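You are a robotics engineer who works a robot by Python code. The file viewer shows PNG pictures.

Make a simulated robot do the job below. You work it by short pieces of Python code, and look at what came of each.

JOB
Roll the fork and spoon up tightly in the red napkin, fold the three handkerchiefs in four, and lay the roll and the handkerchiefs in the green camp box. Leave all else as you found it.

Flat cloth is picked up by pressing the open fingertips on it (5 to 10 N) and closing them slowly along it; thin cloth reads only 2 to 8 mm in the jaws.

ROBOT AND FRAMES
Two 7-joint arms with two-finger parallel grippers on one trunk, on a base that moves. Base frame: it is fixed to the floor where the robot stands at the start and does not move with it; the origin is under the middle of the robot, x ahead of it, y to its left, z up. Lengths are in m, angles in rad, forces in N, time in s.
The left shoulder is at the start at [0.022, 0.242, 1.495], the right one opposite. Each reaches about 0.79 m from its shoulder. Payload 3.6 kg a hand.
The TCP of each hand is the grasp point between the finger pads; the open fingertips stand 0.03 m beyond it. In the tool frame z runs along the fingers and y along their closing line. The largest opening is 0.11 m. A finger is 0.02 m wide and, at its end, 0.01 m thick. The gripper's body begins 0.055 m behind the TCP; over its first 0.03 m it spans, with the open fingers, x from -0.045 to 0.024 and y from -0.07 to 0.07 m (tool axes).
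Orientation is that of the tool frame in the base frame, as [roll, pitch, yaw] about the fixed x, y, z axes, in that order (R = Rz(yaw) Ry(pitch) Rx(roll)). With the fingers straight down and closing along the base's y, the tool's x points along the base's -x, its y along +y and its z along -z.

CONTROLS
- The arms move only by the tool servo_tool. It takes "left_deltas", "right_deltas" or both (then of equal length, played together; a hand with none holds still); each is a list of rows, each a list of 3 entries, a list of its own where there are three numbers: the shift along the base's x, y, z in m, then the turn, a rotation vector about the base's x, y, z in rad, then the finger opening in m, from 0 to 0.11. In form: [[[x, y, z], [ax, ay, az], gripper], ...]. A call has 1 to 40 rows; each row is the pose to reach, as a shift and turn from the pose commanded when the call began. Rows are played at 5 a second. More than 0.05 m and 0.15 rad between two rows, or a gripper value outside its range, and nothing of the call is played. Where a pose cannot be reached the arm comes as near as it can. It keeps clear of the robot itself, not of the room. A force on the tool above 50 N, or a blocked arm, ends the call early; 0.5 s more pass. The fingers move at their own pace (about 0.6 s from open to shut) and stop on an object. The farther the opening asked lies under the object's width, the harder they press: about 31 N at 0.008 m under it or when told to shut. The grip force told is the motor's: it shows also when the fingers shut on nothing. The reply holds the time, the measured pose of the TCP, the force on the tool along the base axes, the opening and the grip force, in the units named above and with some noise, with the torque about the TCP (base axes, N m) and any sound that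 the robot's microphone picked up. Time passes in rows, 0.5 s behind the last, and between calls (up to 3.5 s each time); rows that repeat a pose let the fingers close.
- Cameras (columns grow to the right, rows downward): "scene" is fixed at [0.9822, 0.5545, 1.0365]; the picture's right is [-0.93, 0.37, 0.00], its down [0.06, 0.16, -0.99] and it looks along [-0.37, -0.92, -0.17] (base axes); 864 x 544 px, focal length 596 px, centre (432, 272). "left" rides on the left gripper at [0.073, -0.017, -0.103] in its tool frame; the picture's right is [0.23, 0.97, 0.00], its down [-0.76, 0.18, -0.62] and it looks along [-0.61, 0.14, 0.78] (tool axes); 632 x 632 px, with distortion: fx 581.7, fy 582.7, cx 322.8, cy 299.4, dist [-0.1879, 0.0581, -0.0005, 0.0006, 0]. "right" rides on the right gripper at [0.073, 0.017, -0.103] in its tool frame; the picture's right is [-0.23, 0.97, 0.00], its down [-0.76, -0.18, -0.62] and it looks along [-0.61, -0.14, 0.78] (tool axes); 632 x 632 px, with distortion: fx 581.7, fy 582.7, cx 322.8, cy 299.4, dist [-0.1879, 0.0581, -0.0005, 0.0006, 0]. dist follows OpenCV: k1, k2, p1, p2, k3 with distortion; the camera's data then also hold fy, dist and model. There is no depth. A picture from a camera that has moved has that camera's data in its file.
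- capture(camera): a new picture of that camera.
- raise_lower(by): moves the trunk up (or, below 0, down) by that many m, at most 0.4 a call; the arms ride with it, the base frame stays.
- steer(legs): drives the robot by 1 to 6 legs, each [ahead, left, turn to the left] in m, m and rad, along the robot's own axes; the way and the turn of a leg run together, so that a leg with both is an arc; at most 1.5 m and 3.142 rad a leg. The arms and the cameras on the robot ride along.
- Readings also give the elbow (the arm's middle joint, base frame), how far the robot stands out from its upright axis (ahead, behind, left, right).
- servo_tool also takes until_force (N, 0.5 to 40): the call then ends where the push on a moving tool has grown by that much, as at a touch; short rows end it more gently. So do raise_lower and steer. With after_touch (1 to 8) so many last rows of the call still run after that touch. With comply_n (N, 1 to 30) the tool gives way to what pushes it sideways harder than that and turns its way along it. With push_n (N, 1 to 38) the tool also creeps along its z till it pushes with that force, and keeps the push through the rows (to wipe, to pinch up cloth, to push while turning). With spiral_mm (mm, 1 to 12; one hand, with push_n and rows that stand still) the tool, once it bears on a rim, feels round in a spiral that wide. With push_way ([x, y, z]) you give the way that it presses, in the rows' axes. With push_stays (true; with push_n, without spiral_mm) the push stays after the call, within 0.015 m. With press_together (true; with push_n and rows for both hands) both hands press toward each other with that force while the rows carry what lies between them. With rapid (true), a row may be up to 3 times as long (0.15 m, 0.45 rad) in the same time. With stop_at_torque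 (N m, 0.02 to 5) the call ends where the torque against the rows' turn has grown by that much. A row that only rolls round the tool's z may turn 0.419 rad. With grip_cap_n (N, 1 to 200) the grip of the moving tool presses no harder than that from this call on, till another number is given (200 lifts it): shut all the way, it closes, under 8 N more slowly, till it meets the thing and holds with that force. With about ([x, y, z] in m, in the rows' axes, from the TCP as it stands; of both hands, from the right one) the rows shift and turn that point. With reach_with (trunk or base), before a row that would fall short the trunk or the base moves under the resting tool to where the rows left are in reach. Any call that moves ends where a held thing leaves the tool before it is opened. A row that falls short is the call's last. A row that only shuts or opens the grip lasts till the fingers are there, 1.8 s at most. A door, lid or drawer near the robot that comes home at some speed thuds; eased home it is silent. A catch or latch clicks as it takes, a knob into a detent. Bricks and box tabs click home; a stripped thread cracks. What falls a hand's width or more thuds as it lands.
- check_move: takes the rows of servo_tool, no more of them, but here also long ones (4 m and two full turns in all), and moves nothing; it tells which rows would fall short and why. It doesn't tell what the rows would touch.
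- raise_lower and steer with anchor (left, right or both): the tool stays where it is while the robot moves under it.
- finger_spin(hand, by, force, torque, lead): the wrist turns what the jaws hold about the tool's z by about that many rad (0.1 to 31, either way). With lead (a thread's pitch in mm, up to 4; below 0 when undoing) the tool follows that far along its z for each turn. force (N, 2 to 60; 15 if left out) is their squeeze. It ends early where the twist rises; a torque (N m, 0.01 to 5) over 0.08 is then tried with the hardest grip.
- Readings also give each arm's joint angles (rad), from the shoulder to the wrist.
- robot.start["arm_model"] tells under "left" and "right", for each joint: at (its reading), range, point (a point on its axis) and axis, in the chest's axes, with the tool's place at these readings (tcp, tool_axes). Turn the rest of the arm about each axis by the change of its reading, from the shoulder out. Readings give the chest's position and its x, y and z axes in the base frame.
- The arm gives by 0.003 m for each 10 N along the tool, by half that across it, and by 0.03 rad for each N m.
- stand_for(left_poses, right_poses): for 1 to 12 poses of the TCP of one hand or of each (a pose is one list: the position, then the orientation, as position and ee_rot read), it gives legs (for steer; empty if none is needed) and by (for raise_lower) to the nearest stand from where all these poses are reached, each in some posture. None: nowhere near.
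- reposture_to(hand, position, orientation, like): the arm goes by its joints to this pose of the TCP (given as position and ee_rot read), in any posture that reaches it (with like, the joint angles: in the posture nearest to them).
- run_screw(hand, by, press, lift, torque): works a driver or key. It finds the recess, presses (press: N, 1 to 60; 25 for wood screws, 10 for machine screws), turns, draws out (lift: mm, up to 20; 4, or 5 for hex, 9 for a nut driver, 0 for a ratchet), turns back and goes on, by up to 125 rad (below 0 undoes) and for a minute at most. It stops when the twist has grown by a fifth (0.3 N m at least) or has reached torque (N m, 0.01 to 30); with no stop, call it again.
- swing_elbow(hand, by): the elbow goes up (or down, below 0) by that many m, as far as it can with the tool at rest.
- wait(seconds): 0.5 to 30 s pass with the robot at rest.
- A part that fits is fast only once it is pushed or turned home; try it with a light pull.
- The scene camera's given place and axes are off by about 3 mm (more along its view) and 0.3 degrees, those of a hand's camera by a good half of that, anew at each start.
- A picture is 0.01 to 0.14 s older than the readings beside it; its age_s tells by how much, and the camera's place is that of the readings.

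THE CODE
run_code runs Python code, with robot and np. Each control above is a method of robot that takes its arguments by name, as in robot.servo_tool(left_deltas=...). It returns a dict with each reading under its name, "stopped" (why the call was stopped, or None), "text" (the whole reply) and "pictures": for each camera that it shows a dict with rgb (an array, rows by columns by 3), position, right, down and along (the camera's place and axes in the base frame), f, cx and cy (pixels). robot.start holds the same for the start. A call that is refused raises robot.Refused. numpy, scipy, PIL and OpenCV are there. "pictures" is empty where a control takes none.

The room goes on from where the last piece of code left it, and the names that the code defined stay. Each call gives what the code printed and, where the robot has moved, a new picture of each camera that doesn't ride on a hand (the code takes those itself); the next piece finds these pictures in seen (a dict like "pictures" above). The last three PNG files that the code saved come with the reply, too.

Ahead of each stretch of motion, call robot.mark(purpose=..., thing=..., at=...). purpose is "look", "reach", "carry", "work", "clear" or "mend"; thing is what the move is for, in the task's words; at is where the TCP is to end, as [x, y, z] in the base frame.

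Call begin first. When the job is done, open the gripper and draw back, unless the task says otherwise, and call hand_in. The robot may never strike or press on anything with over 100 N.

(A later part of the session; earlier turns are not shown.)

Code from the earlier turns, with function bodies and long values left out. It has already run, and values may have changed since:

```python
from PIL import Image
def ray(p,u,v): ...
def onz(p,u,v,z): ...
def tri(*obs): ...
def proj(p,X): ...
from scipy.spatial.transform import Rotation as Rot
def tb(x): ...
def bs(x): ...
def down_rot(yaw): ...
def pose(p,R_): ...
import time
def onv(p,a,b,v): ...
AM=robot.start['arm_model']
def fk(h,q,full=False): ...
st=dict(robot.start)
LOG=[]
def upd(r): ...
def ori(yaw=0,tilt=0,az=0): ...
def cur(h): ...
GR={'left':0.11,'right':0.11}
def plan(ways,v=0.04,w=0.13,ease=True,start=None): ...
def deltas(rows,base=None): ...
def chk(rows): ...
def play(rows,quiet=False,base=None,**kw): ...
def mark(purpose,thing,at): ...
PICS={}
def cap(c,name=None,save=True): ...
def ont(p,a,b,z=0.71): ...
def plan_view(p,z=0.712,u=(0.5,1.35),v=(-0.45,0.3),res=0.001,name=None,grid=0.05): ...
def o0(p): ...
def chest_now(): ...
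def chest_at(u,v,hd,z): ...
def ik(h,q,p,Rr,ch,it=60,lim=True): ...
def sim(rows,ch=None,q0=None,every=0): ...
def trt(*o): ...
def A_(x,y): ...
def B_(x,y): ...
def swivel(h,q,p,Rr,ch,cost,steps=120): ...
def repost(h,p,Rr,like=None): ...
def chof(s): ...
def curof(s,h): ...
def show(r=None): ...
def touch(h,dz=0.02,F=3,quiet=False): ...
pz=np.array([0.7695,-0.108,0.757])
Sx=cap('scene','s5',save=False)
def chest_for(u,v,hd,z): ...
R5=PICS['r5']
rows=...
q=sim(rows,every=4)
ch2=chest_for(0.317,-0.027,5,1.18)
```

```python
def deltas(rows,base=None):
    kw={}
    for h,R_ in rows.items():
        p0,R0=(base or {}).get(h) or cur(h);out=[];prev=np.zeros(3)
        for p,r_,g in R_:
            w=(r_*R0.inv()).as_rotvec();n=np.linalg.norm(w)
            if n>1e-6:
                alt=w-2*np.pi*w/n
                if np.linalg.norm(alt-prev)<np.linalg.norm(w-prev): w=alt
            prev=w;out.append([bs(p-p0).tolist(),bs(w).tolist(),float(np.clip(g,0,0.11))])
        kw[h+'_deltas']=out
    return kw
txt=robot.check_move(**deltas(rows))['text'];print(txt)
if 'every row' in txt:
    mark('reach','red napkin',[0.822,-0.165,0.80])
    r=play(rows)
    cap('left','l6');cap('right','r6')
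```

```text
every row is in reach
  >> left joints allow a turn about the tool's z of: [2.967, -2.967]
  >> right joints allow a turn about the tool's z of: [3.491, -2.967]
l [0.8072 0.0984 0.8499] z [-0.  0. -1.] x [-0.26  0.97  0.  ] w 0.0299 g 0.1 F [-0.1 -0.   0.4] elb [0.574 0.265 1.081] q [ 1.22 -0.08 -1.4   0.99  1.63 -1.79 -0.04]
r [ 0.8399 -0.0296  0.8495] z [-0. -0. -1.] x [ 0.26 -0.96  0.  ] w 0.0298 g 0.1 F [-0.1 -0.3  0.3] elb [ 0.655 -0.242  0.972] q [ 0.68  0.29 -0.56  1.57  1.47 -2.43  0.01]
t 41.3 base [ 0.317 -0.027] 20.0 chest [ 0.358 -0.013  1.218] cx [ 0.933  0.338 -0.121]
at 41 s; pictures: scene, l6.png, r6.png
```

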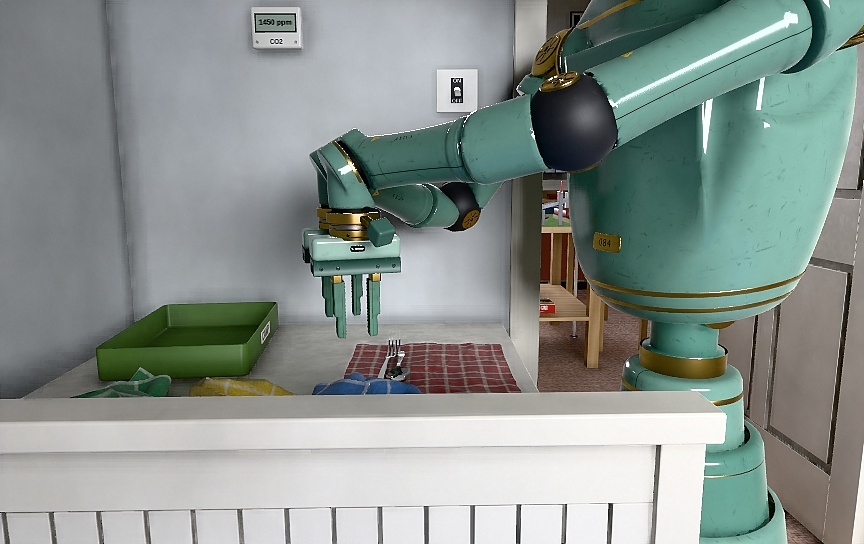

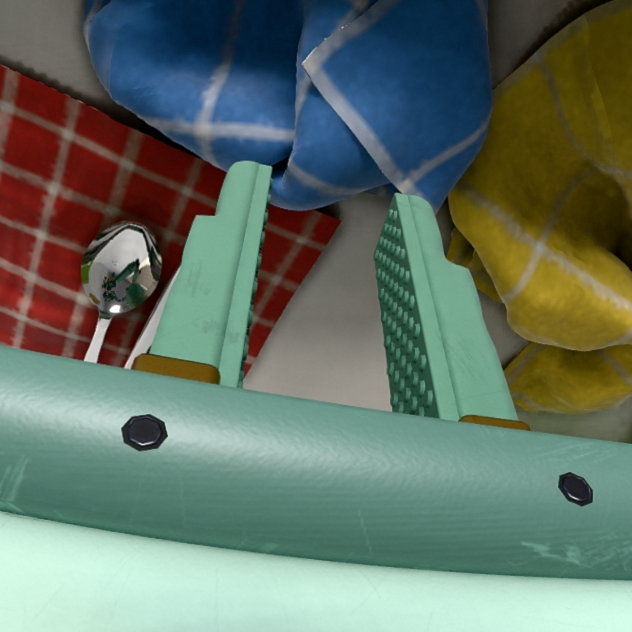

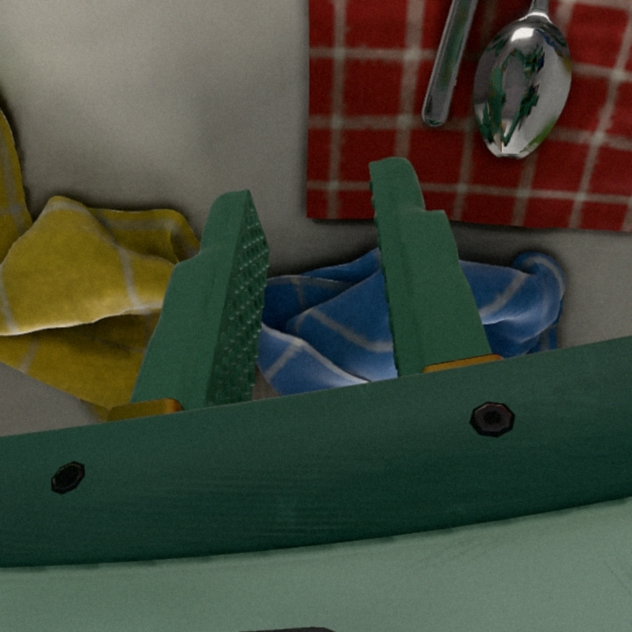

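```python
def rollR(h,th,lean=0):   # th: fingers point forward by th (hand leans to the robot)
    base_=ori(90,lean,90) if h=='right' else ori(-90,lean,-90)
    return Rot.from_rotvec([0,-np.radians(th),0])*base_
def tip(h,p,th,d=0.03,lean=0):  # TCP for a point d beyond the TCP
    Rr=rollR(h,th,lean);return np.array(p,float)-d*Rr.as_matrix()[:,2],Rr
ch=chest_now()
for vt in(-0.22,-0.20,-0.18):
    qq,el=swivel('right',st['right_joint angles'],*cur('right'),ch,lambda q,el:abs(el[1]-vt)+(1 if el[2]>1.0 else 0));print(vt,qq.round(2),el.round(3))
    if vt==-0.20:qsw=qq
VV={'left':-0.03,'right':-0.168}
for hd,zc in[(6,1.185),(8,1.17)]:
    ch2=chest_for(0.317,-0.027,hd,zc);print('---',hd,zc)
    q0={h:ik(h,qsw if h=='right' else st['left_joint angles'],[0.822,VV[h],0.80],rollR(h,0),ch2)[0] for h in VV}
    seq_=[(0.822,0.711,0),(0.76,0.765,20),(0.70,0.725,45),(0.71,0.76,10),(0.725,0.712,-10),(0.725,0.73,45),(0.74,0.785,90),(0.74,0.785,-15),(0.74,0.785,90)]
    s={h:(np.array([0.822,VV[h],0.80]),rollR(h,0)) for h in VV}
    for u_,z_,th in seq_:
        rw=plan({h:[(*tip(h,[u_,VV[h],z_],th),0)] for h in VV},start=s);print((u_,z_,th));q0=sim(rw,ch2,q0);s={h:rw[h][-1][:2] for h in VV}
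```

```text
-0.22 [ 0.63  0.2  -0.44  1.57  1.41 -2.53 -0.02] [ 0.639 -0.222  0.96 ]
-0.2 [ 0.59  0.11 -0.32  1.57  1.33 -2.61 -0.07] [ 0.623 -0.2    0.951]
-0.18 [ 0.57  0.03 -0.23  1.57  1.25 -2.65 -0.13] [ 0.611 -0.181  0.947]
--- 6 1.185
(0.822, 0.711, 0)
left q [ 1.13 -0.19 -1.44  0.73  1.46 -1.56 -0.26] maxerr 0.0001 elbow end [0.623 0.16  1.02 ] v range 0.16 0.177 zmin 1.02
right q [ 0.54  0.18 -0.39  1.44  1.07 -2.17 -0.34] maxerr 0.0000 elbow end [ 0.56  -0.29   0.908] v range -0.29 -0.286 zmin 0.908
(0.76, 0.765, 20)
left q [ 1.13  0.1  -1.61  1.6   1.18 -1.75  0.43] maxerr 0.0001 elbow end [0.621 0.25  1.008] v range 0.208 0.25 zmin 1.008
right q [ 0.21  0.32 -0.46  2.07  0.83 -2.1  -0.21] maxerr 0.0001 elbow end [ 0.468 -0.339  0.884] v range -0.339 -0.307 zmin 0.884
(0.7, 0.725, 45)
left q [ 0.92  0.11 -1.89  1.73  0.55 -1.9   0.85] maxerr 0.0000 elbow end [0.573 0.249 0.953] v range 0.249 0.255 zmin 0.953
right q [-0.1   0.53 -0.75  2.13 -0.1  -1.39 -0.05] maxerr 0.0001 elbow end [ 0.38  -0.405  0.907] v range -0.405 -0.362 zmin 0.888
(0.71, 0.76, 10)
left q [ 1.09  0.11 -1.58  1.66  1.36 -1.86  0.47] maxerr 0.0000 elbow end [0.614 0.253 0.999] v range 0.253 0.257 zmin 0.962
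right q [ 0.12  0.19 -0.35  2.12  1.01 -2.41 -0.14] maxerr 0.0002 elbow end [ 0.438 -0.305  0.874] v range -0.397 -0.305 zmin 0.874
(0.725, 0.712, -10)
left q [ 1.06 -0.03 -1.48  1.14  1.64 -1.79  0.06] maxerr 0.0001 elbow end [0.613 0.208 0.995] v range 0.208 0.244 zmin 0.995
right q [ 0.31  0.04 -0.21  1.69  1.27 -2.68 -0.09] maxerr 0.0000 elbow end [ 0.492 -0.258  0.88 ] v range -0.287 -0.258 zmin 0.873
(0.725, 0.73, 45)
left q [ 0.93  0.11 -1.84  1.7   0.54 -1.83  0.77] maxerr 0.0000 elbow end [0.577 0.251 0.957] v range 0.223 0.253 zmin 0.957
right q [-0.09  0.47 -0.67  2.11 -0.05 -1.36 -0.17] maxerr 0.0000 elbow end [ 0.382 -0.389  0.898] v range -0.389 -0.281 zmin 0.876
(0.74, 0.785, 90)
left q [ 0.8   0.02 -2.04  1.4  -0.13 -2.13  1.18] maxerr 0.0000 elbow end [0.544 0.221 0.928] v range 0.221 0.248 zmin 0.928
right q [-0.15  0.45 -0.78  1.79 -1.37 -1.15  0.68] maxerr 0.0000 elbow end [ 0.362 -0.383  0.899] v range -0.394 -0.383 zmin 0.899
(0.74, 0.785, -15)
left q [ 1.15 -0.05 -1.36  1.15  1.89 -2.06  0.17] maxerr 0.0000 elbow end [0.631 0.206 1.023] v range 0.206 0.258 zmin 0.934
right q [ 0.55 -0.4   0.45  1.75  0.51 -2.86 -0.65] maxerr 0.1096 elbow end [ 0.54  -0.136  0.925] v range -0.387 -0.134 zmin 0.87
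(0.74, 0.785, 90)
left q [ 0.8   0.02 -2.04  1.4  -0.13 -2.13  1.17] maxerr 0.0000 elbow end [0.544 0.221 0.928] v range 0.221 0.258 zmin 0.928
right q [-0.25  0.33 -0.6   1.79 -1.58 -0.95  0.66] maxerr 0.0442 elbow end [ 0.328 -0.354  0.896] v range -0.361 -0.134 zmin 0.869
--- 8 1.17
(0.822, 0.711, 0)
left q [ 1.16 -0.22 -1.44  0.75  1.48 -1.6  -0.24] maxerr 0.0001 elbow end [0.621 0.163 1.012] v range 0.163 0.178 zmin 1.012
right q [ 0.5   0.19 -0.32  1.54  1.12 -2.29 -0.28] maxerr 0.0001 elbow end [ 0.562 -0.287  0.888] v range -0.287 -0.28 zmin 0.888
(0.76, 0.765, 20)
left q [ 1.16  0.06 -1.61  1.61  1.22 -1.79  0.44] maxerr 0.0001 elbow end [0.62  0.251 1.   ] v range 0.209 0.251 zmin 1.0
right q [ 0.18  0.31 -0.39  2.15  0.88 -2.19 -0.18] maxerr 0.0001 elbow end [ 0.471 -0.334  0.868] v range -0.334 -0.302 zmin 0.868
(0.7, 0.725, 45)
left q [ 0.96  0.08 -1.9   1.77  0.6  -1.94  0.86] maxerr 0.0000 elbow end [0.575 0.251 0.944] v range 0.251 0.256 zmin 0.944
right q [-0.14  0.55 -0.72  2.21 -0.09 -1.44 -0.04] maxerr 0.0002 elbow end [ 0.385 -0.409  0.897] v range -0.409 -0.36 zmin 0.873
(0.71, 0.76, 10)
left q [ 1.13  0.07 -1.58  1.67  1.41 -1.89  0.49] maxerr 0.0000 elbow end [0.614 0.253 0.991] v range 0.253 0.258 zmin 0.954
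right q [ 0.09  0.14 -0.28  2.2   1.06 -2.53 -0.1 ] maxerr 0.0000 elbow end [ 0.439 -0.291  0.856] v range -0.4 -0.291 zmin 0.856
(0.725, 0.712, -10)
left q [ 1.09 -0.06 -1.48  1.15  1.67 -1.83  0.08] maxerr 0.0001 elbow end [0.612 0.21  0.986] v range 0.21 0.244 zmin 0.986
right q [ 0.3   0.08 -0.2   1.78  1.49 -2.86  0.12] maxerr 0.0002 elbow end [ 0.499 -0.266  0.863] v range -0.268 -0.246 zmin 0.856
(0.725, 0.73, 45)
left q [ 0.97  0.08 -1.85  1.73  0.58 -1.87  0.77] maxerr 0.0000 elbow end [0.578 0.253 0.948] v range 0.225 0.254 zmin 0.948
right q [-0.12  0.5  -0.64  2.18 -0.03 -1.42 -0.14] maxerr 0.0001 elbow end [ 0.391 -0.396  0.889] v range -0.396 -0.278 zmin 0.86
(0.74, 0.785, 90)
left q [ 0.85  0.   -2.07  1.46 -0.08 -2.16  1.16] maxerr 0.0000 elbow end [0.548 0.225 0.92 ] v range 0.225 0.251 zmin 0.92
right q [-0.17  0.49 -0.78  1.87 -1.31 -1.2   0.65] maxerr 0.0000 elbow end [ 0.372 -0.393  0.891] v range -0.404 -0.393 zmin 0.891
(0.74, 0.785, -15)
left q [ 1.18 -0.09 -1.36  1.15  1.92 -2.1   0.2 ] maxerr 0.0000 elbow end [0.629 0.206 1.015] v range 0.206 0.258 zmin 0.926
right q [ 0.6  -0.4   0.54  1.86  0.39 -2.86 -0.76] maxerr 0.1450 elbow end [ 0.558 -0.128  0.915] v range -0.398 -0.128 zmin 0.855
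(0.74, 0.785, 90)
left q [ 0.85  0.   -2.07  1.46 -0.09 -2.16  1.16] maxerr 0.0000 elbow end [0.548 0.225 0.92 ] v range 0.22 0.258 zmin 0.92
right q [-0.27  0.38 -0.62  1.87 -1.48 -1.02  0.62] maxerr 0.0862 elbow end [ 0.339 -0.37   0.888] v range -0.377 -0.129 zmin 0.854
at 41 s; pictures: none, as the robot has not moved
```

```python
def dbox(P_,lo,hi): 
    d=np.maximum(np.maximum(np.array(lo)-P_,P_-np.array(hi)),0);return np.linalg.norm(d,axis=1)
OBS=[([0.46,-0.6,0],[0.53,-0.40,2]),([0.5,-0.6,0],[1.5,-0.416,2]),([0.41,0.228,0],[1.4,0.295,0.793]),([0.54,-0.41,0.6],[1.31,0.23,0.709]),([1.34,-1,0],[1.5,1,2]),([0.6,-0.43,1.15],[0.69,-0.40,1.25])]
def clear(h,q,ch):
    c,C=ch;tcp,Rm,pts,axs=fk(h,q,True);W=pts@C.T+c;t=np.linspace(0,1,7)[:,None]
    P_=np.vstack([W[1]+(W[3]-W[1])*t,W[3]+(W[5]-W[3])*t[1:]]);rad=np.r_[0.06,[0.055]*4,0.062,0.068,0.064,0.058,0.052,0.046,0.045,0.045]
    env=min((dbox(P_,*o)-rad).min() for o in OBS)
    Q=(P_[4:]-c)@C   # chest: rough ellipse column
    zz=np.clip(Q[:,2],-0.24,0.0);body=(np.sqrt((Q[:,0]/1.0)**2+(Q[:,1]/1.0)**2+(Q[:,2]-zz)**2)-0.135-rad[4:]).min()
    return env,body
def sim(rows,ch=None,q0=None,every=0,quiet=False):
    ch=ch or chest_now();out={};info={}
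    for h,R_ in rows.items():
        q=(q0 or {}).get(h,st[h+'_joint angles']);E=[];w=0;env=body=lim=9;rg=np.array(AM[h]['range'])
        for i,(p,r_,g) in enumerate(R_):
            q,e,el=ik(h,q,p,r_,ch,it=25);E.append(el);w=max(w,e);a,b=clear(h,q,ch);env=min(env,a);body=min(body,b)
            lim=min(lim,np.minimum(q-rg[:,0],rg[:,1]-q).min())
            if every and i%every==0: print('   ',i,q.round(2),round(e,4),el.round(3),round(a,3),round(b,3))
        out[h]=q;info[h]=(round(w,4),round(env,3),round(body,3),round(lim,2))
        if not quiet: print(h,'q',q.round(2),'err %.4f'%w,'elbow',el.round(3),'room %.3f body %.3f limit %.2f'%(env,body,lim))
    sim.info=info
    return out
for s_ in LOG: print(s_['t'],np.round(clear('right',s_['right_joint angles'],chof(s_)),3),end='; ')
print()
def stroke_rows(h,us,v,th0,th1,z0,z1):
    return [(*tip(h,[us,v,z0+(z1-z0)*t],th0+(th1-th0)*t),0) for t in np.linspace(0,1,9)]
import itertools
t0=time.time()
for (bu,bv,hd,zc) in [(0.317,-0.027,5,1.218),(0.317,-0.027,-5,1.218),(0.317,-0.027,-5,1.26),(0.317,-0.027,-12,1.218),(0.27,-0.005,-5,1.19),(0.27,-0.005,-12,1.19)]:
    ch2=chest_for(bu,bv,hd,zc);print('---',bu,bv,hd,zc)
    ql,e,el=ik('left',st['left_joint angles'],*tip('left',[0.822,-0.03,0.711],0),ch2);print('left far',ql.round(2),round(e,4))
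    qr,e,el=ik('right',st['right_joint angles'],*tip('right',[0.822,-0.168,0.711],0),ch2)
    for vt in(-0.27,-0.23):
        qq,el=swivel('right',qr,*tip('right',[0.822,-0.168,0.711],0),ch2,lambda q,el:abs(el[1]-vt)+(1 if el[2]>1.05 else 0),steps=40)
        s={'right':tip('right',[0.822,-0.168,0.711],0)}
        rw=plan({'right':[(*tip('right',[u_,-0.168,z_],th),0) for u_,z_,th in [(0.76,0.765,20),(0.70,0.725,45),(0.71,0.75,10),(0.725,0.712,-10),(0.735,0.73,45),(0.78,0.785,90),(0.78,0.785,0),(0.78,0.785,90)]]},start=s,w=0.25)
        print(vt,round(e,4),el.round(2),end=' ');sim(rw,ch2,{'right':qq})
print(time.time()-t0)
```

```text
2.2 [0.175 0.136]; 5.9 [0.033 0.136]; 8.1 [0.059 0.143]; 9.2 [0.059 0.143]; 10.9 [0.059 0.143]; 14.6 [-0.     0.189]; 15.5 [0.062 0.15 ]; 17.0 [0.062 0.146]; 18.4 [0.063 0.146]; 20.0 [0.061 0.146]; 22.2 [0.062 0.1  ]; 25.5 [0.053 0.174]; 28.0 [0.055 0.174]; 34.1 [0.093 0.079]; 36.0 [0.107 0.041]; 41.3 [0.106 0.142]; 
--- 0.317 -0.027 5 1.218
left far [ 1.08 -0.29 -1.42  0.44  1.41 -1.41 -0.45] 0.0
-0.27 0.0 [ 0.55 -0.27  0.94] right q [-0.12  0.26 -0.58  1.55 -1.66 -0.88  0.77] err 0.0002 elbow [ 0.357 -0.33   0.913] room 0.011 body 0.041 limit 0.22
-0.23 0.0 [ 0.54 -0.23  0.94] right q [-0.17  0.16 -0.45  1.55 -1.86 -0.76  0.8 ] err 0.0002 elbow [ 0.339 -0.306  0.912] room 0.031 body 0.017 limit 0.09
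--- 0.317 -0.027 -5 1.218
left far [ 1.05  0.08 -1.43  0.94  1.43 -1.51 -0.14] 0.0
-0.27 0.0 [ 0.55 -0.27  0.97] right q [ 0.05  0.25 -0.79  1.46 -1.6  -0.87  0.74] err 0.0001 elbow [ 0.354 -0.33   0.908] room 0.011 body 0.050 limit 0.22
-0.23 0.0 [ 0.54 -0.23  0.96] right q [-0.04  0.14 -0.59  1.46 -1.89 -0.7   0.78] err 0.0002 elbow [ 0.33  -0.297  0.905] room 0.031 body 0.013 limit 0.03
--- 0.317 -0.027 -5 1.26
left far [ 0.99 -0.05 -1.42  0.62  1.38 -1.34 -0.36] 0.0001
-0.27 0.0001 [ 0.57 -0.27  1.03] right q [ 0.16  0.24 -0.95  1.21 -1.55 -1.04  0.96] err 0.0002 elbow [ 0.384 -0.326  0.951] room -0.030 body 0.093 limit 0.45
-0.23 0.0001 [ 0.55 -0.23  1.02] right q [ 0.03  0.1  -0.63  1.21 -1.99 -0.82  1.02] err 0.0002 elbow [ 0.351 -0.288  0.945] room 0.031 body 0.024 limit 0.11
--- 0.317 -0.027 -12 1.218
left far [ 1.02  0.28 -1.42  1.15  1.44 -1.52 -0.01] 0.0
-0.27 0.0 [ 0.56 -0.27  1.01] right q [ 0.23  0.25 -1.03  1.37 -1.45 -0.94  0.75] err 0.0002 elbow [ 0.363 -0.339  0.911] room -0.016 body 0.074 limit 0.31
-0.23 0.0 [ 0.55 -0.23  1.  ] right q [ 0.05  0.11 -0.71  1.38 -1.89 -0.67  0.78] err 0.0005 elbow [ 0.326 -0.291  0.903] room 0.031 body 0.005 limit 0.00
--- 0.27 -0.005 -5 1.19
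left far [ 1.16 -0.09 -1.36  0.63  1.48 -1.51 -0.3 ] 0.0002
-0.27 0.0001 [ 0.56 -0.27  0.98] right q [ 0.2   0.34 -0.85  1.51 -1.37 -0.87  0.63] err 0.0002 elbow [ 0.349 -0.337  0.888] room -0.021 body 0.111 limit 0.47
-0.23 0.0001 [ 0.54 -0.23  0.97] right q [ 0.04  0.14 -0.52  1.51 -1.8  -0.55  0.63] err 0.0001 elbow [ 0.309 -0.28   0.876] room 0.031 body 0.051 limit 0.13
--- 0.27 -0.005 -12 1.19
left far [ 1.12  0.17 -1.37  0.94  1.5  -1.56 -0.12] 0.0002
-0.27 0.0001 [ 0.57 -0.24  1.05] right q [ 0.92  0.35 -1.92  1.42 -0.51 -1.57  1.09] err 0.0001 elbow [ 0.472 -0.377  0.965] room -0.068 body 0.132 limit 0.55
-0.23 0.0001 [ 0.56 -0.23  1.03] right q [ 0.26  0.23 -0.87  1.42 -1.48 -0.75  0.62] err 0.0002 elbow [ 0.331 -0.315  0.883] room 0.012 body 0.087 limit 0.29
1.1835377216339111
at 41 s; pictures: none, as the robot has not moved
```

```python
mark('reach','red napkin',[0.822,-0.168,0.85])
r=upd(robot.swing_elbow(hand='right',by=-0.026));show(r)
ch2=chest_for(0.317,-0.027,4,1.218);print('clearance after turn',clear('right',st['right_joint angles'],ch2))
if clear('right',st['right_joint angles'],ch2)[0]>0.035:
    r=upd(robot.steer(legs=[[0,0,float(np.radians(-16))]]));show(r)
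    cap('left','l6');cap('right','r6')
```

```text
l [0.8071 0.0986 0.8498] z [-0.  0. -1.] x [-0.26  0.97  0.  ] w 0.0299 g 0.0 F [ 0.2 -0.2  0.2] elb [0.574 0.265 1.081] q [ 1.22 -0.08 -1.4   0.99  1.62 -1.79 -0.04]
r [ 0.84   -0.0296  0.8495] z [-0.  0. -1.] x [ 0.26 -0.97 -0.  ] w 0.0298 g 0.0 F [-0.1  0.1  0. ] elb [ 0.618 -0.194  0.949] q [ 0.58  0.08 -0.28  1.57  1.31 -2.63 -0.08]
t 42.1 base [ 0.317 -0.027] 20.0 chest [ 0.358 -0.012  1.218] cx [ 0.933  0.338 -0.121]
clearance after turn (np.float64(0.06683707257349816), np.float64(0.10345935116556504))
l [ 0.8227 -0.0463  0.8501] z [-0.  0. -1.] x [0.02 1.   0.  ] w 0.0299 g 0.1 F [-0.  -0.2  0.3] elb [0.646 0.18  1.081] q [ 1.22 -0.08 -1.4   0.99  1.63 -1.79 -0.04]
r [ 0.8182 -0.1782  0.8496] z [ 0.  0. -1.] x [-0.02 -1.   -0.  ] w 0.0298 g 0.0 F [-0.3 -0.2  0.3] elb [ 0.56  -0.273  0.949] q [ 0.58  0.08 -0.29  1.57  1.31 -2.63 -0.08]
t 43.3 base [ 0.314 -0.027] 3.4 chest [ 0.361 -0.026  1.218] cx [ 0.991  0.061 -0.121]
at 43 s; pictures: scene, l6.png, r6.png
```

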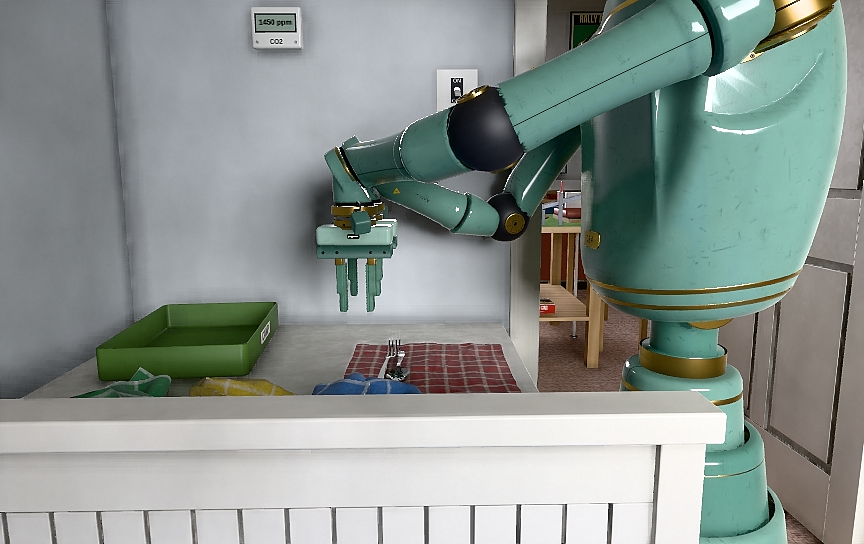

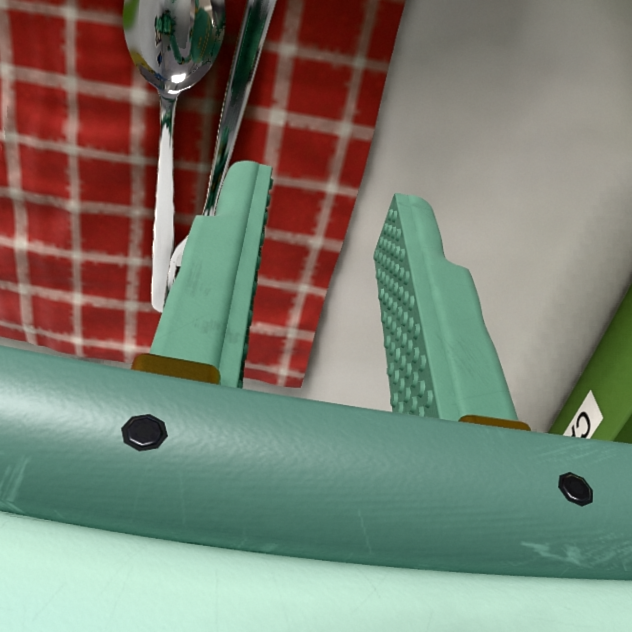

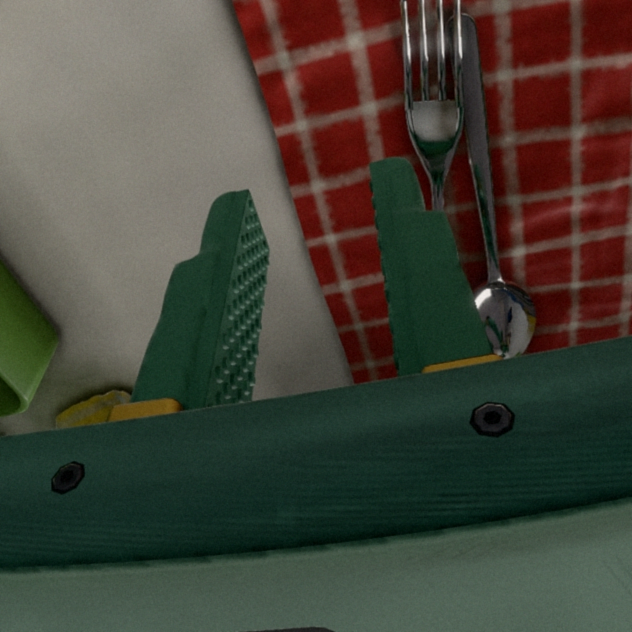

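```python
L6,R6=PICS['l6'],PICS['r6']
print('edge L',[ont(L6,*a,0.711)[:2] for a in [(407,0),(377,120),(345,235),(303,386)]])
print('edge R',[ont(R6,*a,0.711)[:2] for a in [(231,0),(268,120),(308,255),(354,382)]])
print('L fork',[ont(L6,*a,0.714)[:2] for a in [(276,0),(245,0),(240,130)]],'bowl',[ont(L6,*a,0.722)[:2] for a in [(123,20),(227,25)]])
print('R fork',[ont(R6,*a,0.714)[:2] for a in [(406,115),(464,110)]],'spoon',ont(R6,479,30,0.713))
VV={'left':-0.030,'right':-0.170}
rows=plan({h:[([0.8225,VV[h],0.775],rollR(h,0),0.026),([0.8225,VV[h],0.749],None,0.026,2)] for h in VV})
_=sim(rows);chk(rows)
```

```text
edge L [array([ 0.8482, -0.0067]), array([ 0.8493, -0.058 ]), array([ 0.849 , -0.1181]), array([ 0.8487, -0.2271])]
edge R [array([ 0.847 , -0.2183]), array([ 0.8477, -0.1664]), array([ 0.8496, -0.0938]), array([0.8472, 0.0018])]
L fork [array([ 0.7981, -0.017 ]), array([ 0.7863, -0.0192]), array([ 0.7919, -0.0734])] bowl [array([ 0.7412, -0.033 ]), array([ 0.7816, -0.0282])]
R fork [array([ 0.7896, -0.1551]), array([ 0.7649, -0.1517])] spoon [ 0.7543 -0.1837  0.713 ]
left q [ 1.09 -0.18 -1.44  0.63  1.43 -1.47 -0.33] err 0.0001 elbow [0.62  0.147 1.047] room 0.185 body 0.081 limit 0.22
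right q [ 0.58  0.14 -0.46  1.27  0.98 -2.   -0.46] err 0.0000 elbow [ 0.558 -0.288  0.949] room 0.048 body 0.109 limit 0.53
4 rows: every row is in reach
at 43 s; pictures: scene
```

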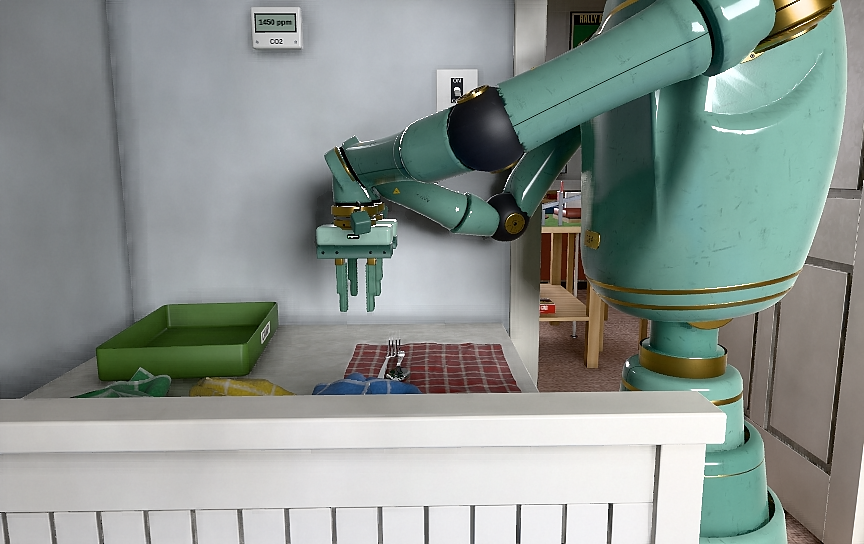

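```python
UP=0.8275
mark('reach','red napkin',[UP,-0.17,0.741])
rows=plan({h:[([UP,VV[h],0.775],rollR(h,0),0.026),([UP,VV[h],0.747],None,0.026,2)] for h in VV})
r=play(rows,grip_cap_n=200)
def pinch(hs,shift=None,F=7,press=3,g0=None,step=0.005):
    rows={};n=max(int(np.ceil((GR[h]-0.006)/step)) for h in hs)
    for h in hs:
        p,Rr=cur(h);g=GR[h];s=np.zeros(3) if shift is None else np.array(shift[h],float)
        rows[h]=[(p,Rr,g)]*press+[(p+s*k/n,Rr,g+(0.006-g)*k/n) for k in range(1,n+1)]+[(p+s,Rr,0.0)]*2
    return play(rows,push_n=F,push_way=[0,0,-1])
r=pinch(['left','right'],{h:[-0.010,0,0] for h in VV})
cap('left','l6');cap('right','r6')
```

```text
>> left joints allow a turn about the tool's z of: [2.618, -3.316]
  >> right joints allow a turn about the tool's z of: [2.443, -2.618]
l [ 0.8272 -0.0295  0.7476] z [ 0. -0. -1.] x [ 0.  1. -0.] w 0.027 g 0.0 F [-0.  -0.2  0.2] elb [0.62  0.141 1.049] q [ 1.09 -0.2  -1.42  0.58  1.42 -1.45 -0.37]
r [ 0.827  -0.1693  0.7479] z [ 0.01 -0.   -1.  ] x [ 0. -1.  0.] w 0.0257 g 0.1 F [ 0.  -0.1  0.2] elb [ 0.562 -0.287  0.952] q [ 0.6   0.14 -0.48  1.25  0.98 -1.98 -0.47]
t 45.2 base [ 0.314 -0.027] 3.4 chest [ 0.361 -0.025  1.218] cx [ 0.991  0.061 -0.121]
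  >> left joints allow a turn about the tool's z of: [2.618, -3.316]
  >> right joints allow a turn about the tool's z of: [2.443, -2.618]
l [ 0.8179 -0.0303  0.7388] z [ 0.01 -0.   -1.  ] x [ 0.  1. -0.] w 0.0014 g 30.0 F [ 1.8 -1.1  6.4] elb [0.616 0.144 1.042] q [ 1.06 -0.19 -1.43  0.61  1.4  -1.44 -0.35]
r [ 0.8181 -0.1681  0.7397] z [ 0.01  0.   -1.  ] x [ 0. -1. -0.] w 0.0017 g 31.0 F [0.9 1.4 8.7] elb [ 0.555 -0.289  0.947] q [ 0.57  0.15 -0.48  1.26  0.96 -1.95 -0.48]
t 47.4 base [ 0.314 -0.027] 3.4 chest [ 0.36  -0.025  1.218] cx [ 0.991  0.061 -0.12 ]
at 47 s; pictures: scene, l6.png, r6.png
```

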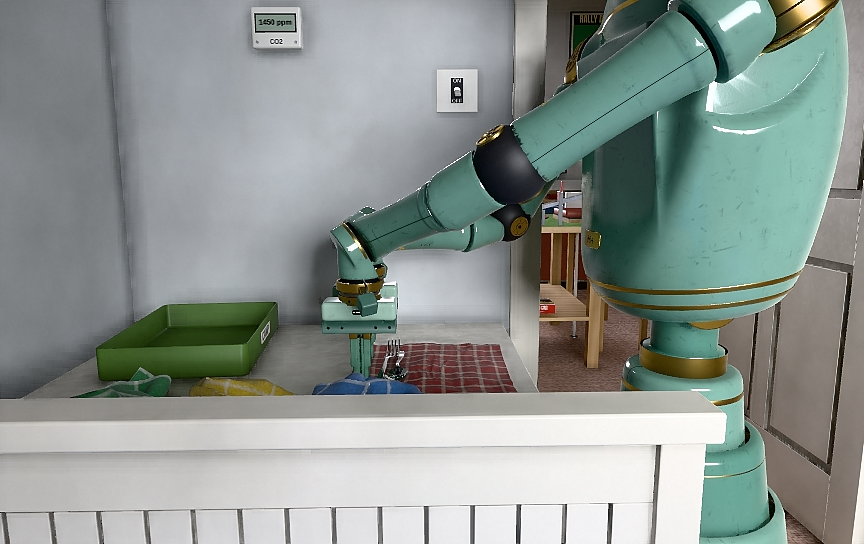

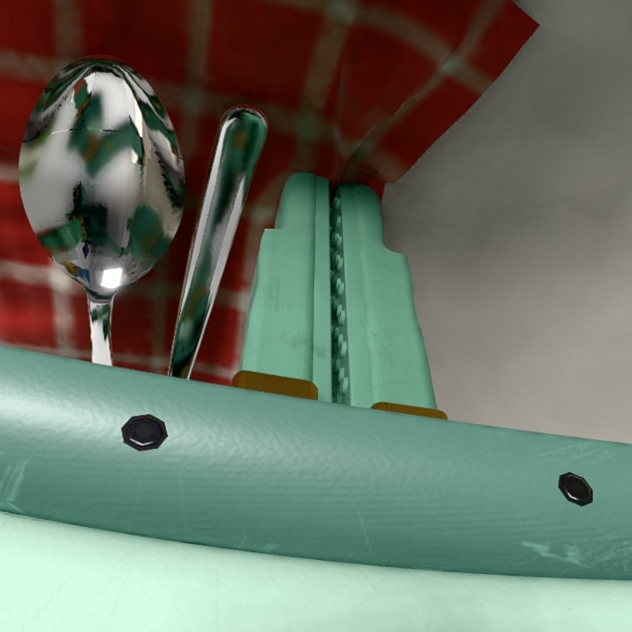

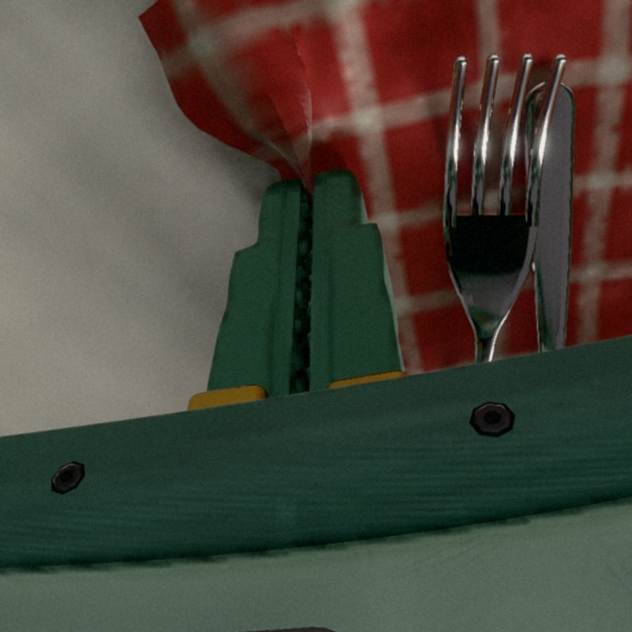

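```python
def both(seq_,lean={'left':0,'right':0},d=0.03,**kw):
    """seq_: (u,z,th,grip[,n]) for the point d beyond the TCP"""
    return plan({h:[(*tip(h,[s_[0],VV[h],s_[1]],s_[2],d,lean[h]),*s_[3:]) for s_ in seq_] for h in VV},**kw)
def zoom(name='a',box=(320,290,520,400),k=6):
    Sx=cap('scene','sz',save=False);Image.fromarray(Sx['rgb']).crop(box).resize(((box[2]-box[0])*k,(box[3]-box[1])*k),Image.LANCZOS).save(name+'.png');return Sx
def look(z=True):
    cap('left','l');cap('right','r')
    if z: zoom()
mark('work','red napkin',[0.775,-0.17,0.79])
rows=both([(0.812,0.735,3,0,3),(0.785,0.762,12,0,4)])
_=sim(rows)
r=play(rows);look()
```

```text
left q [ 1.07  0.07 -1.53  1.33  1.25 -1.62  0.17] err 0.0000 elbow [0.621 0.228 1.035] room 0.172 body 0.086 limit 0.25
right q [ 0.36  0.24 -0.48  1.75  0.91 -2.06 -0.31] err 0.0000 elbow [ 0.497 -0.319  0.925] room 0.013 body 0.112 limit 0.56
  >> left joints allow a turn about the tool's z of: [3.142, -3.142]
  >> right joints allow a turn about the tool's z of: [1.396, -2.967]
l [ 0.7777 -0.0297  0.7889] z [ 0.2  -0.   -0.98] x [-0.  1. -0.] w 0.0014 g 30.2 F [ 0.1 -4.  -0.1] elb [0.618 0.228 1.032] q [ 1.06  0.08 -1.51  1.33  1.24 -1.63  0.18]
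r [ 0.7778 -0.1695  0.7882] z [ 0.2   0.   -0.98] x [-0. -1. -0.] w 0.0017 g 30.8 F [0.2 3.8 0. ] elb [ 0.496 -0.319  0.924] q [ 0.36  0.24 -0.48  1.74  0.91 -2.05 -0.31]
t 49.3 base [ 0.314 -0.027] 3.4 chest [ 0.361 -0.025  1.218] cx [ 0.991  0.061 -0.121]
at 50 s; pictures: scene, l.png, r.png, a.png
```

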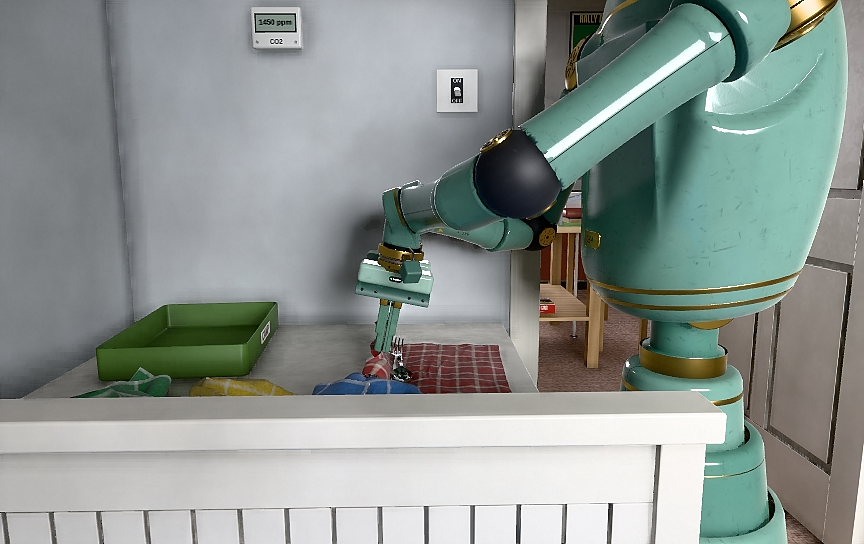

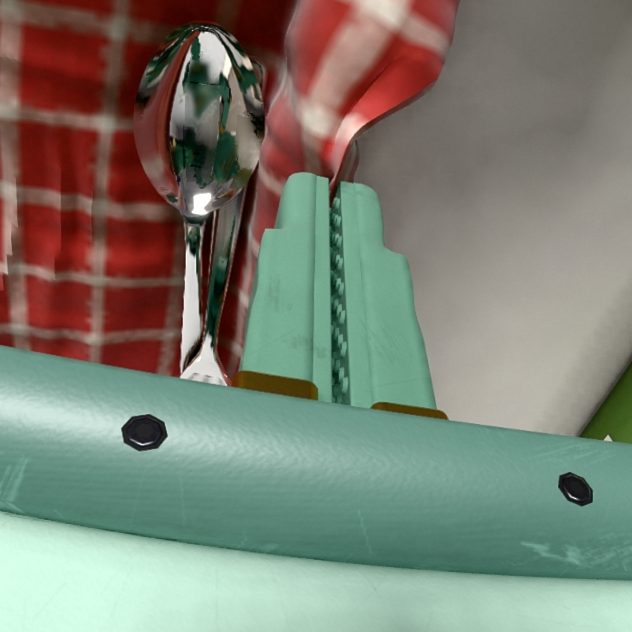

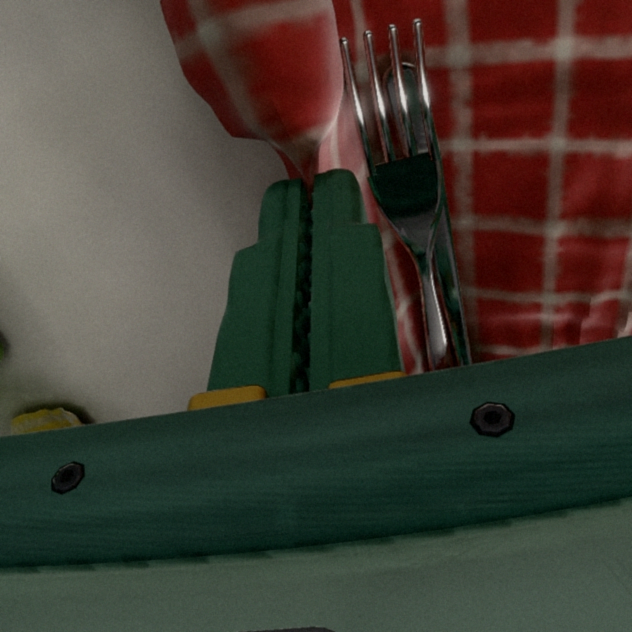

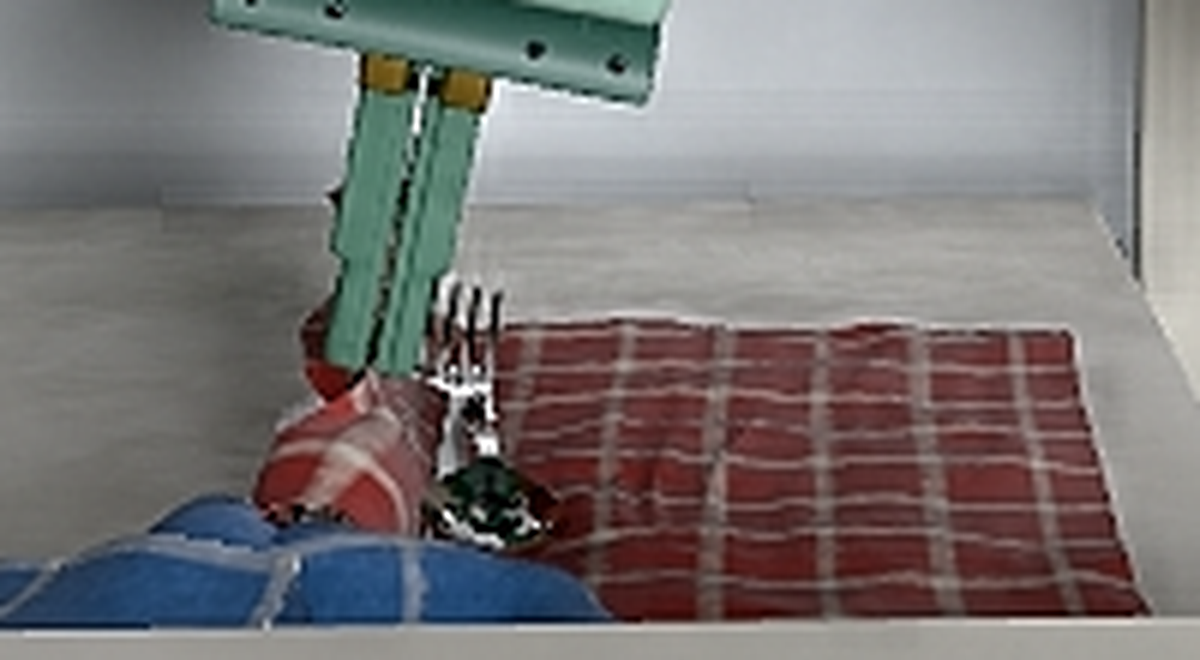

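```python
VV={'left':-0.032,'right':-0.168}
def elbow_opts(h,rows,vts,zmax=1.05):
    ch=chest_now()
    for vt in vts:
        qq,el=swivel(h,st[h+'_joint angles'],*cur(h),ch,lambda q,el:abs(el[1]-vt)+(1 if el[2]>zmax else 0),steps=40)
        print(vt,'dz %.3f'%(el[2]-tb(st[h+'_elbow'])[2]),el.round(3),np.round(clear(h,qq,ch),3),end=' -> ');sim({h:rows[h]},ch,{h:qq})
rows=both([(0.752,0.752,25,0,3),(0.728,0.726,38,0,4)])
elbow_opts('right',rows,[-0.29,-0.27,-0.25,-0.23,-0.21])
_=sim(rows)
Lp,Rp=PICS['l'],PICS['r']
print('bowl',ont(Lp,134,120,0.722),ont(Lp,265,130,0.724),'fork',ont(Rp,372,190,0.718),ont(Rp,441,180,0.718))
```

```text
-0.29 dz -0.008 [ 0.482 -0.288  0.916] [0.044 0.088] -> right q [-0.04  0.37 -0.62  1.95  0.09 -1.34 -0.34] err 0.0000 elbow [ 0.378 -0.362  0.919] room 0.011 body 0.091 limit 0.53
-0.27 dz -0.011 [ 0.475 -0.271  0.913] [0.061 0.077] -> right q [-0.07  0.32 -0.57  1.95  0.07 -1.32 -0.4 ] err 0.0000 elbow [ 0.368 -0.351  0.916] room 0.027 body 0.080 limit 0.51
-0.25 dz -0.012 [ 0.468 -0.249  0.912] [0.083 0.06 ] -> right q [-0.11  0.26 -0.51  1.95  0.05 -1.29 -0.5 ] err 0.0000 elbow [ 0.356 -0.334  0.913] room 0.049 body 0.062 limit 0.43
-0.23 dz -0.012 [ 0.463 -0.228  0.912] [0.089 0.042] -> right q [-0.14  0.19 -0.44  1.95  0.03 -1.26 -0.59] err 0.0000 elbow [ 0.344 -0.316  0.911] room 0.068 body 0.043 limit 0.35
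-0.21 dz -0.010 [ 0.46  -0.212  0.914] [0.089 0.03 ] -> right q [-0.17  0.14 -0.4   1.95  0.02 -1.24 -0.67] err 0.0000 elbow [ 0.336 -0.301  0.911] room 0.082 body 0.030 limit 0.30
left q [ 0.88  0.14 -1.77  1.59  0.56 -1.68  0.65] err 0.0000 elbow [0.575 0.244 0.984] room 0.115 body 0.089 limit 0.51
right q [ 0.03  0.45 -0.73  1.95  0.12 -1.38 -0.21] err 0.0000 elbow [ 0.399 -0.382  0.925] room -0.020 body 0.114 limit 0.53
bowl [ 0.7337 -0.0278  0.722 ] [ 0.7721 -0.0253  0.724 ] fork [ 0.7809 -0.1507  0.718 ] [ 0.758  -0.1519  0.718 ]
at 50 s; pictures: none, as the robot has not moved
```

```python
r=upd(robot.swing_elbow(hand='right',by=-0.02));show(r)
rows=both([(0.752,0.752,25,0,3),(0.728,0.726,38,0,4)])
_=sim(rows)
if sim.info['right'][1]>0.02:
    mark('work','red napkin',rows['right'][-1][0])
    r=play(rows);look()
```

```text
l [ 0.7775 -0.0298  0.7889] z [ 0.2  -0.   -0.98] x [-0.  1. -0.] w 0.0014 g 30.6 F [ 0.1 -4.  -0.2] elb [0.619 0.228 1.032] q [ 1.06  0.08 -1.51  1.33  1.25 -1.63  0.18]
r [ 0.7774 -0.1699  0.7883] z [ 0.2   0.   -0.98] x [-0. -1. -0.] w 0.0017 g 31.2 F [0.3 4.1 0.3] elb [ 0.485 -0.299  0.917] q [ 0.32  0.16 -0.39  1.75  0.85 -2.08 -0.39]
t 50.6 base [ 0.314 -0.027] 3.4 chest [ 0.361 -0.025  1.218] cx [ 0.991  0.061 -0.122]
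left q [ 0.88  0.14 -1.77  1.59  0.57 -1.68  0.65] err 0.0000 elbow [0.575 0.244 0.984] room 0.115 body 0.089 limit 0.51
right q [-0.01  0.39 -0.66  1.95  0.1  -1.35 -0.29] err 0.0000 elbow [ 0.385 -0.369  0.92 ] room 0.000 body 0.099 limit 0.53
at 51 s; pictures: scene
```

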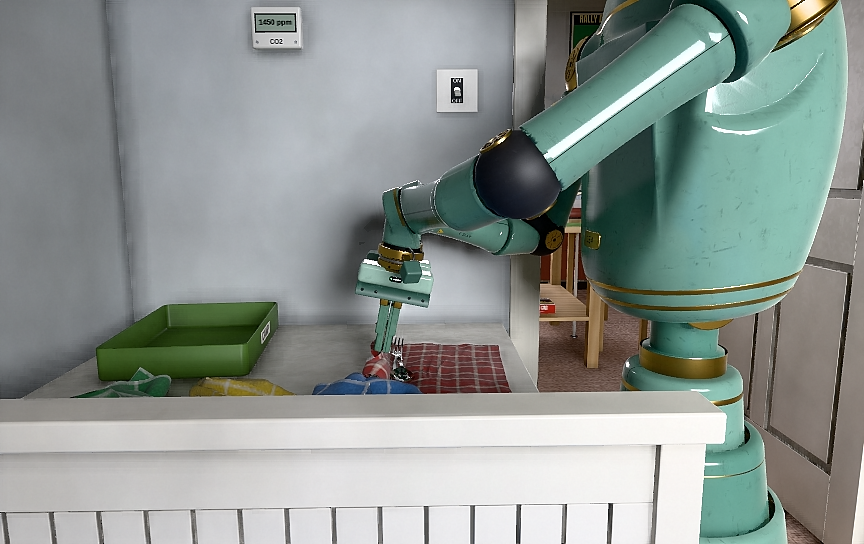

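```python
def tuck(h,vt,zmax=1.05):
    qq,el=swivel(h,st[h+'_joint angles'],*cur(h),chest_now(),lambda q,el:abs(el[1]-vt)+(1 if el[2]>zmax else 0),steps=40)
    return repost(h,*cur(h),qq)
r=tuck('right',-0.235)
rows=both([(0.752,0.752,25,0,3),(0.728,0.726,38,0,4)])
_=sim(rows)
if sim.info['right'][1]>0.02:
    mark('work','red napkin',rows['right'][-1][0])
    r=play(rows)
look()
```

```text
l [ 0.778  -0.0298  0.7886] z [ 0.2   0.   -0.98] x [-0.  1.  0.] w 0.0014 g 30.1 F [ 0.2 -2.4  0. ] elb [0.619 0.227 1.032] q [ 1.06  0.08 -1.51  1.33  1.25 -1.63  0.18]
r [ 0.7773 -0.1692  0.7881] z [ 0.2   0.   -0.98] x [ 0. -1. -0.] w 0.0017 g 31.4 F [0.2 2.6 0.2] elb [ 0.464 -0.232  0.912] q [ 0.26 -0.08 -0.16  1.75  0.62 -2.1  -0.65]
t 52.0 base [ 0.314 -0.028] 3.4 chest [ 0.362 -0.025  1.218] cx [ 0.991  0.061 -0.122]
left q [ 0.88  0.14 -1.77  1.59  0.57 -1.68  0.65] err 0.0000 elbow [0.575 0.244 0.984] room 0.115 body 0.089 limit 0.51
right q [-0.13  0.21 -0.46  1.95  0.04 -1.27 -0.57] err 0.0000 elbow [ 0.347 -0.321  0.911] room 0.063 body 0.048 limit 0.37
  >> left joints allow a turn about the tool's z of: [4.189, -2.967]
  >> right joints allow a turn about the tool's z of: [0.698, -4.363]
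l [ 0.7101 -0.0313  0.7495] z [ 0.62 -0.   -0.79] x [0.01 1.   0.  ] w 0.0014 g 30.0 F [ 0.4 -0.8  0.3] elb [0.577 0.244 0.985] q [ 0.88  0.14 -1.78  1.59  0.57 -1.68  0.66]
r [ 0.7097 -0.1682  0.7498] z [ 0.62  0.   -0.79] x [-0. -1. -0.] w 0.0017 g 30.4 F [0.8 1.7 0.1] elb [ 0.347 -0.322  0.911] q [-0.13  0.22 -0.46  1.96  0.04 -1.27 -0.56]
t 54.0 base [ 0.314 -0.027] 3.4 chest [ 0.361 -0.025  1.218] cx [ 0.991  0.061 -0.122]
at 55 s; pictures: scene, l.png, r.png, a.png
```

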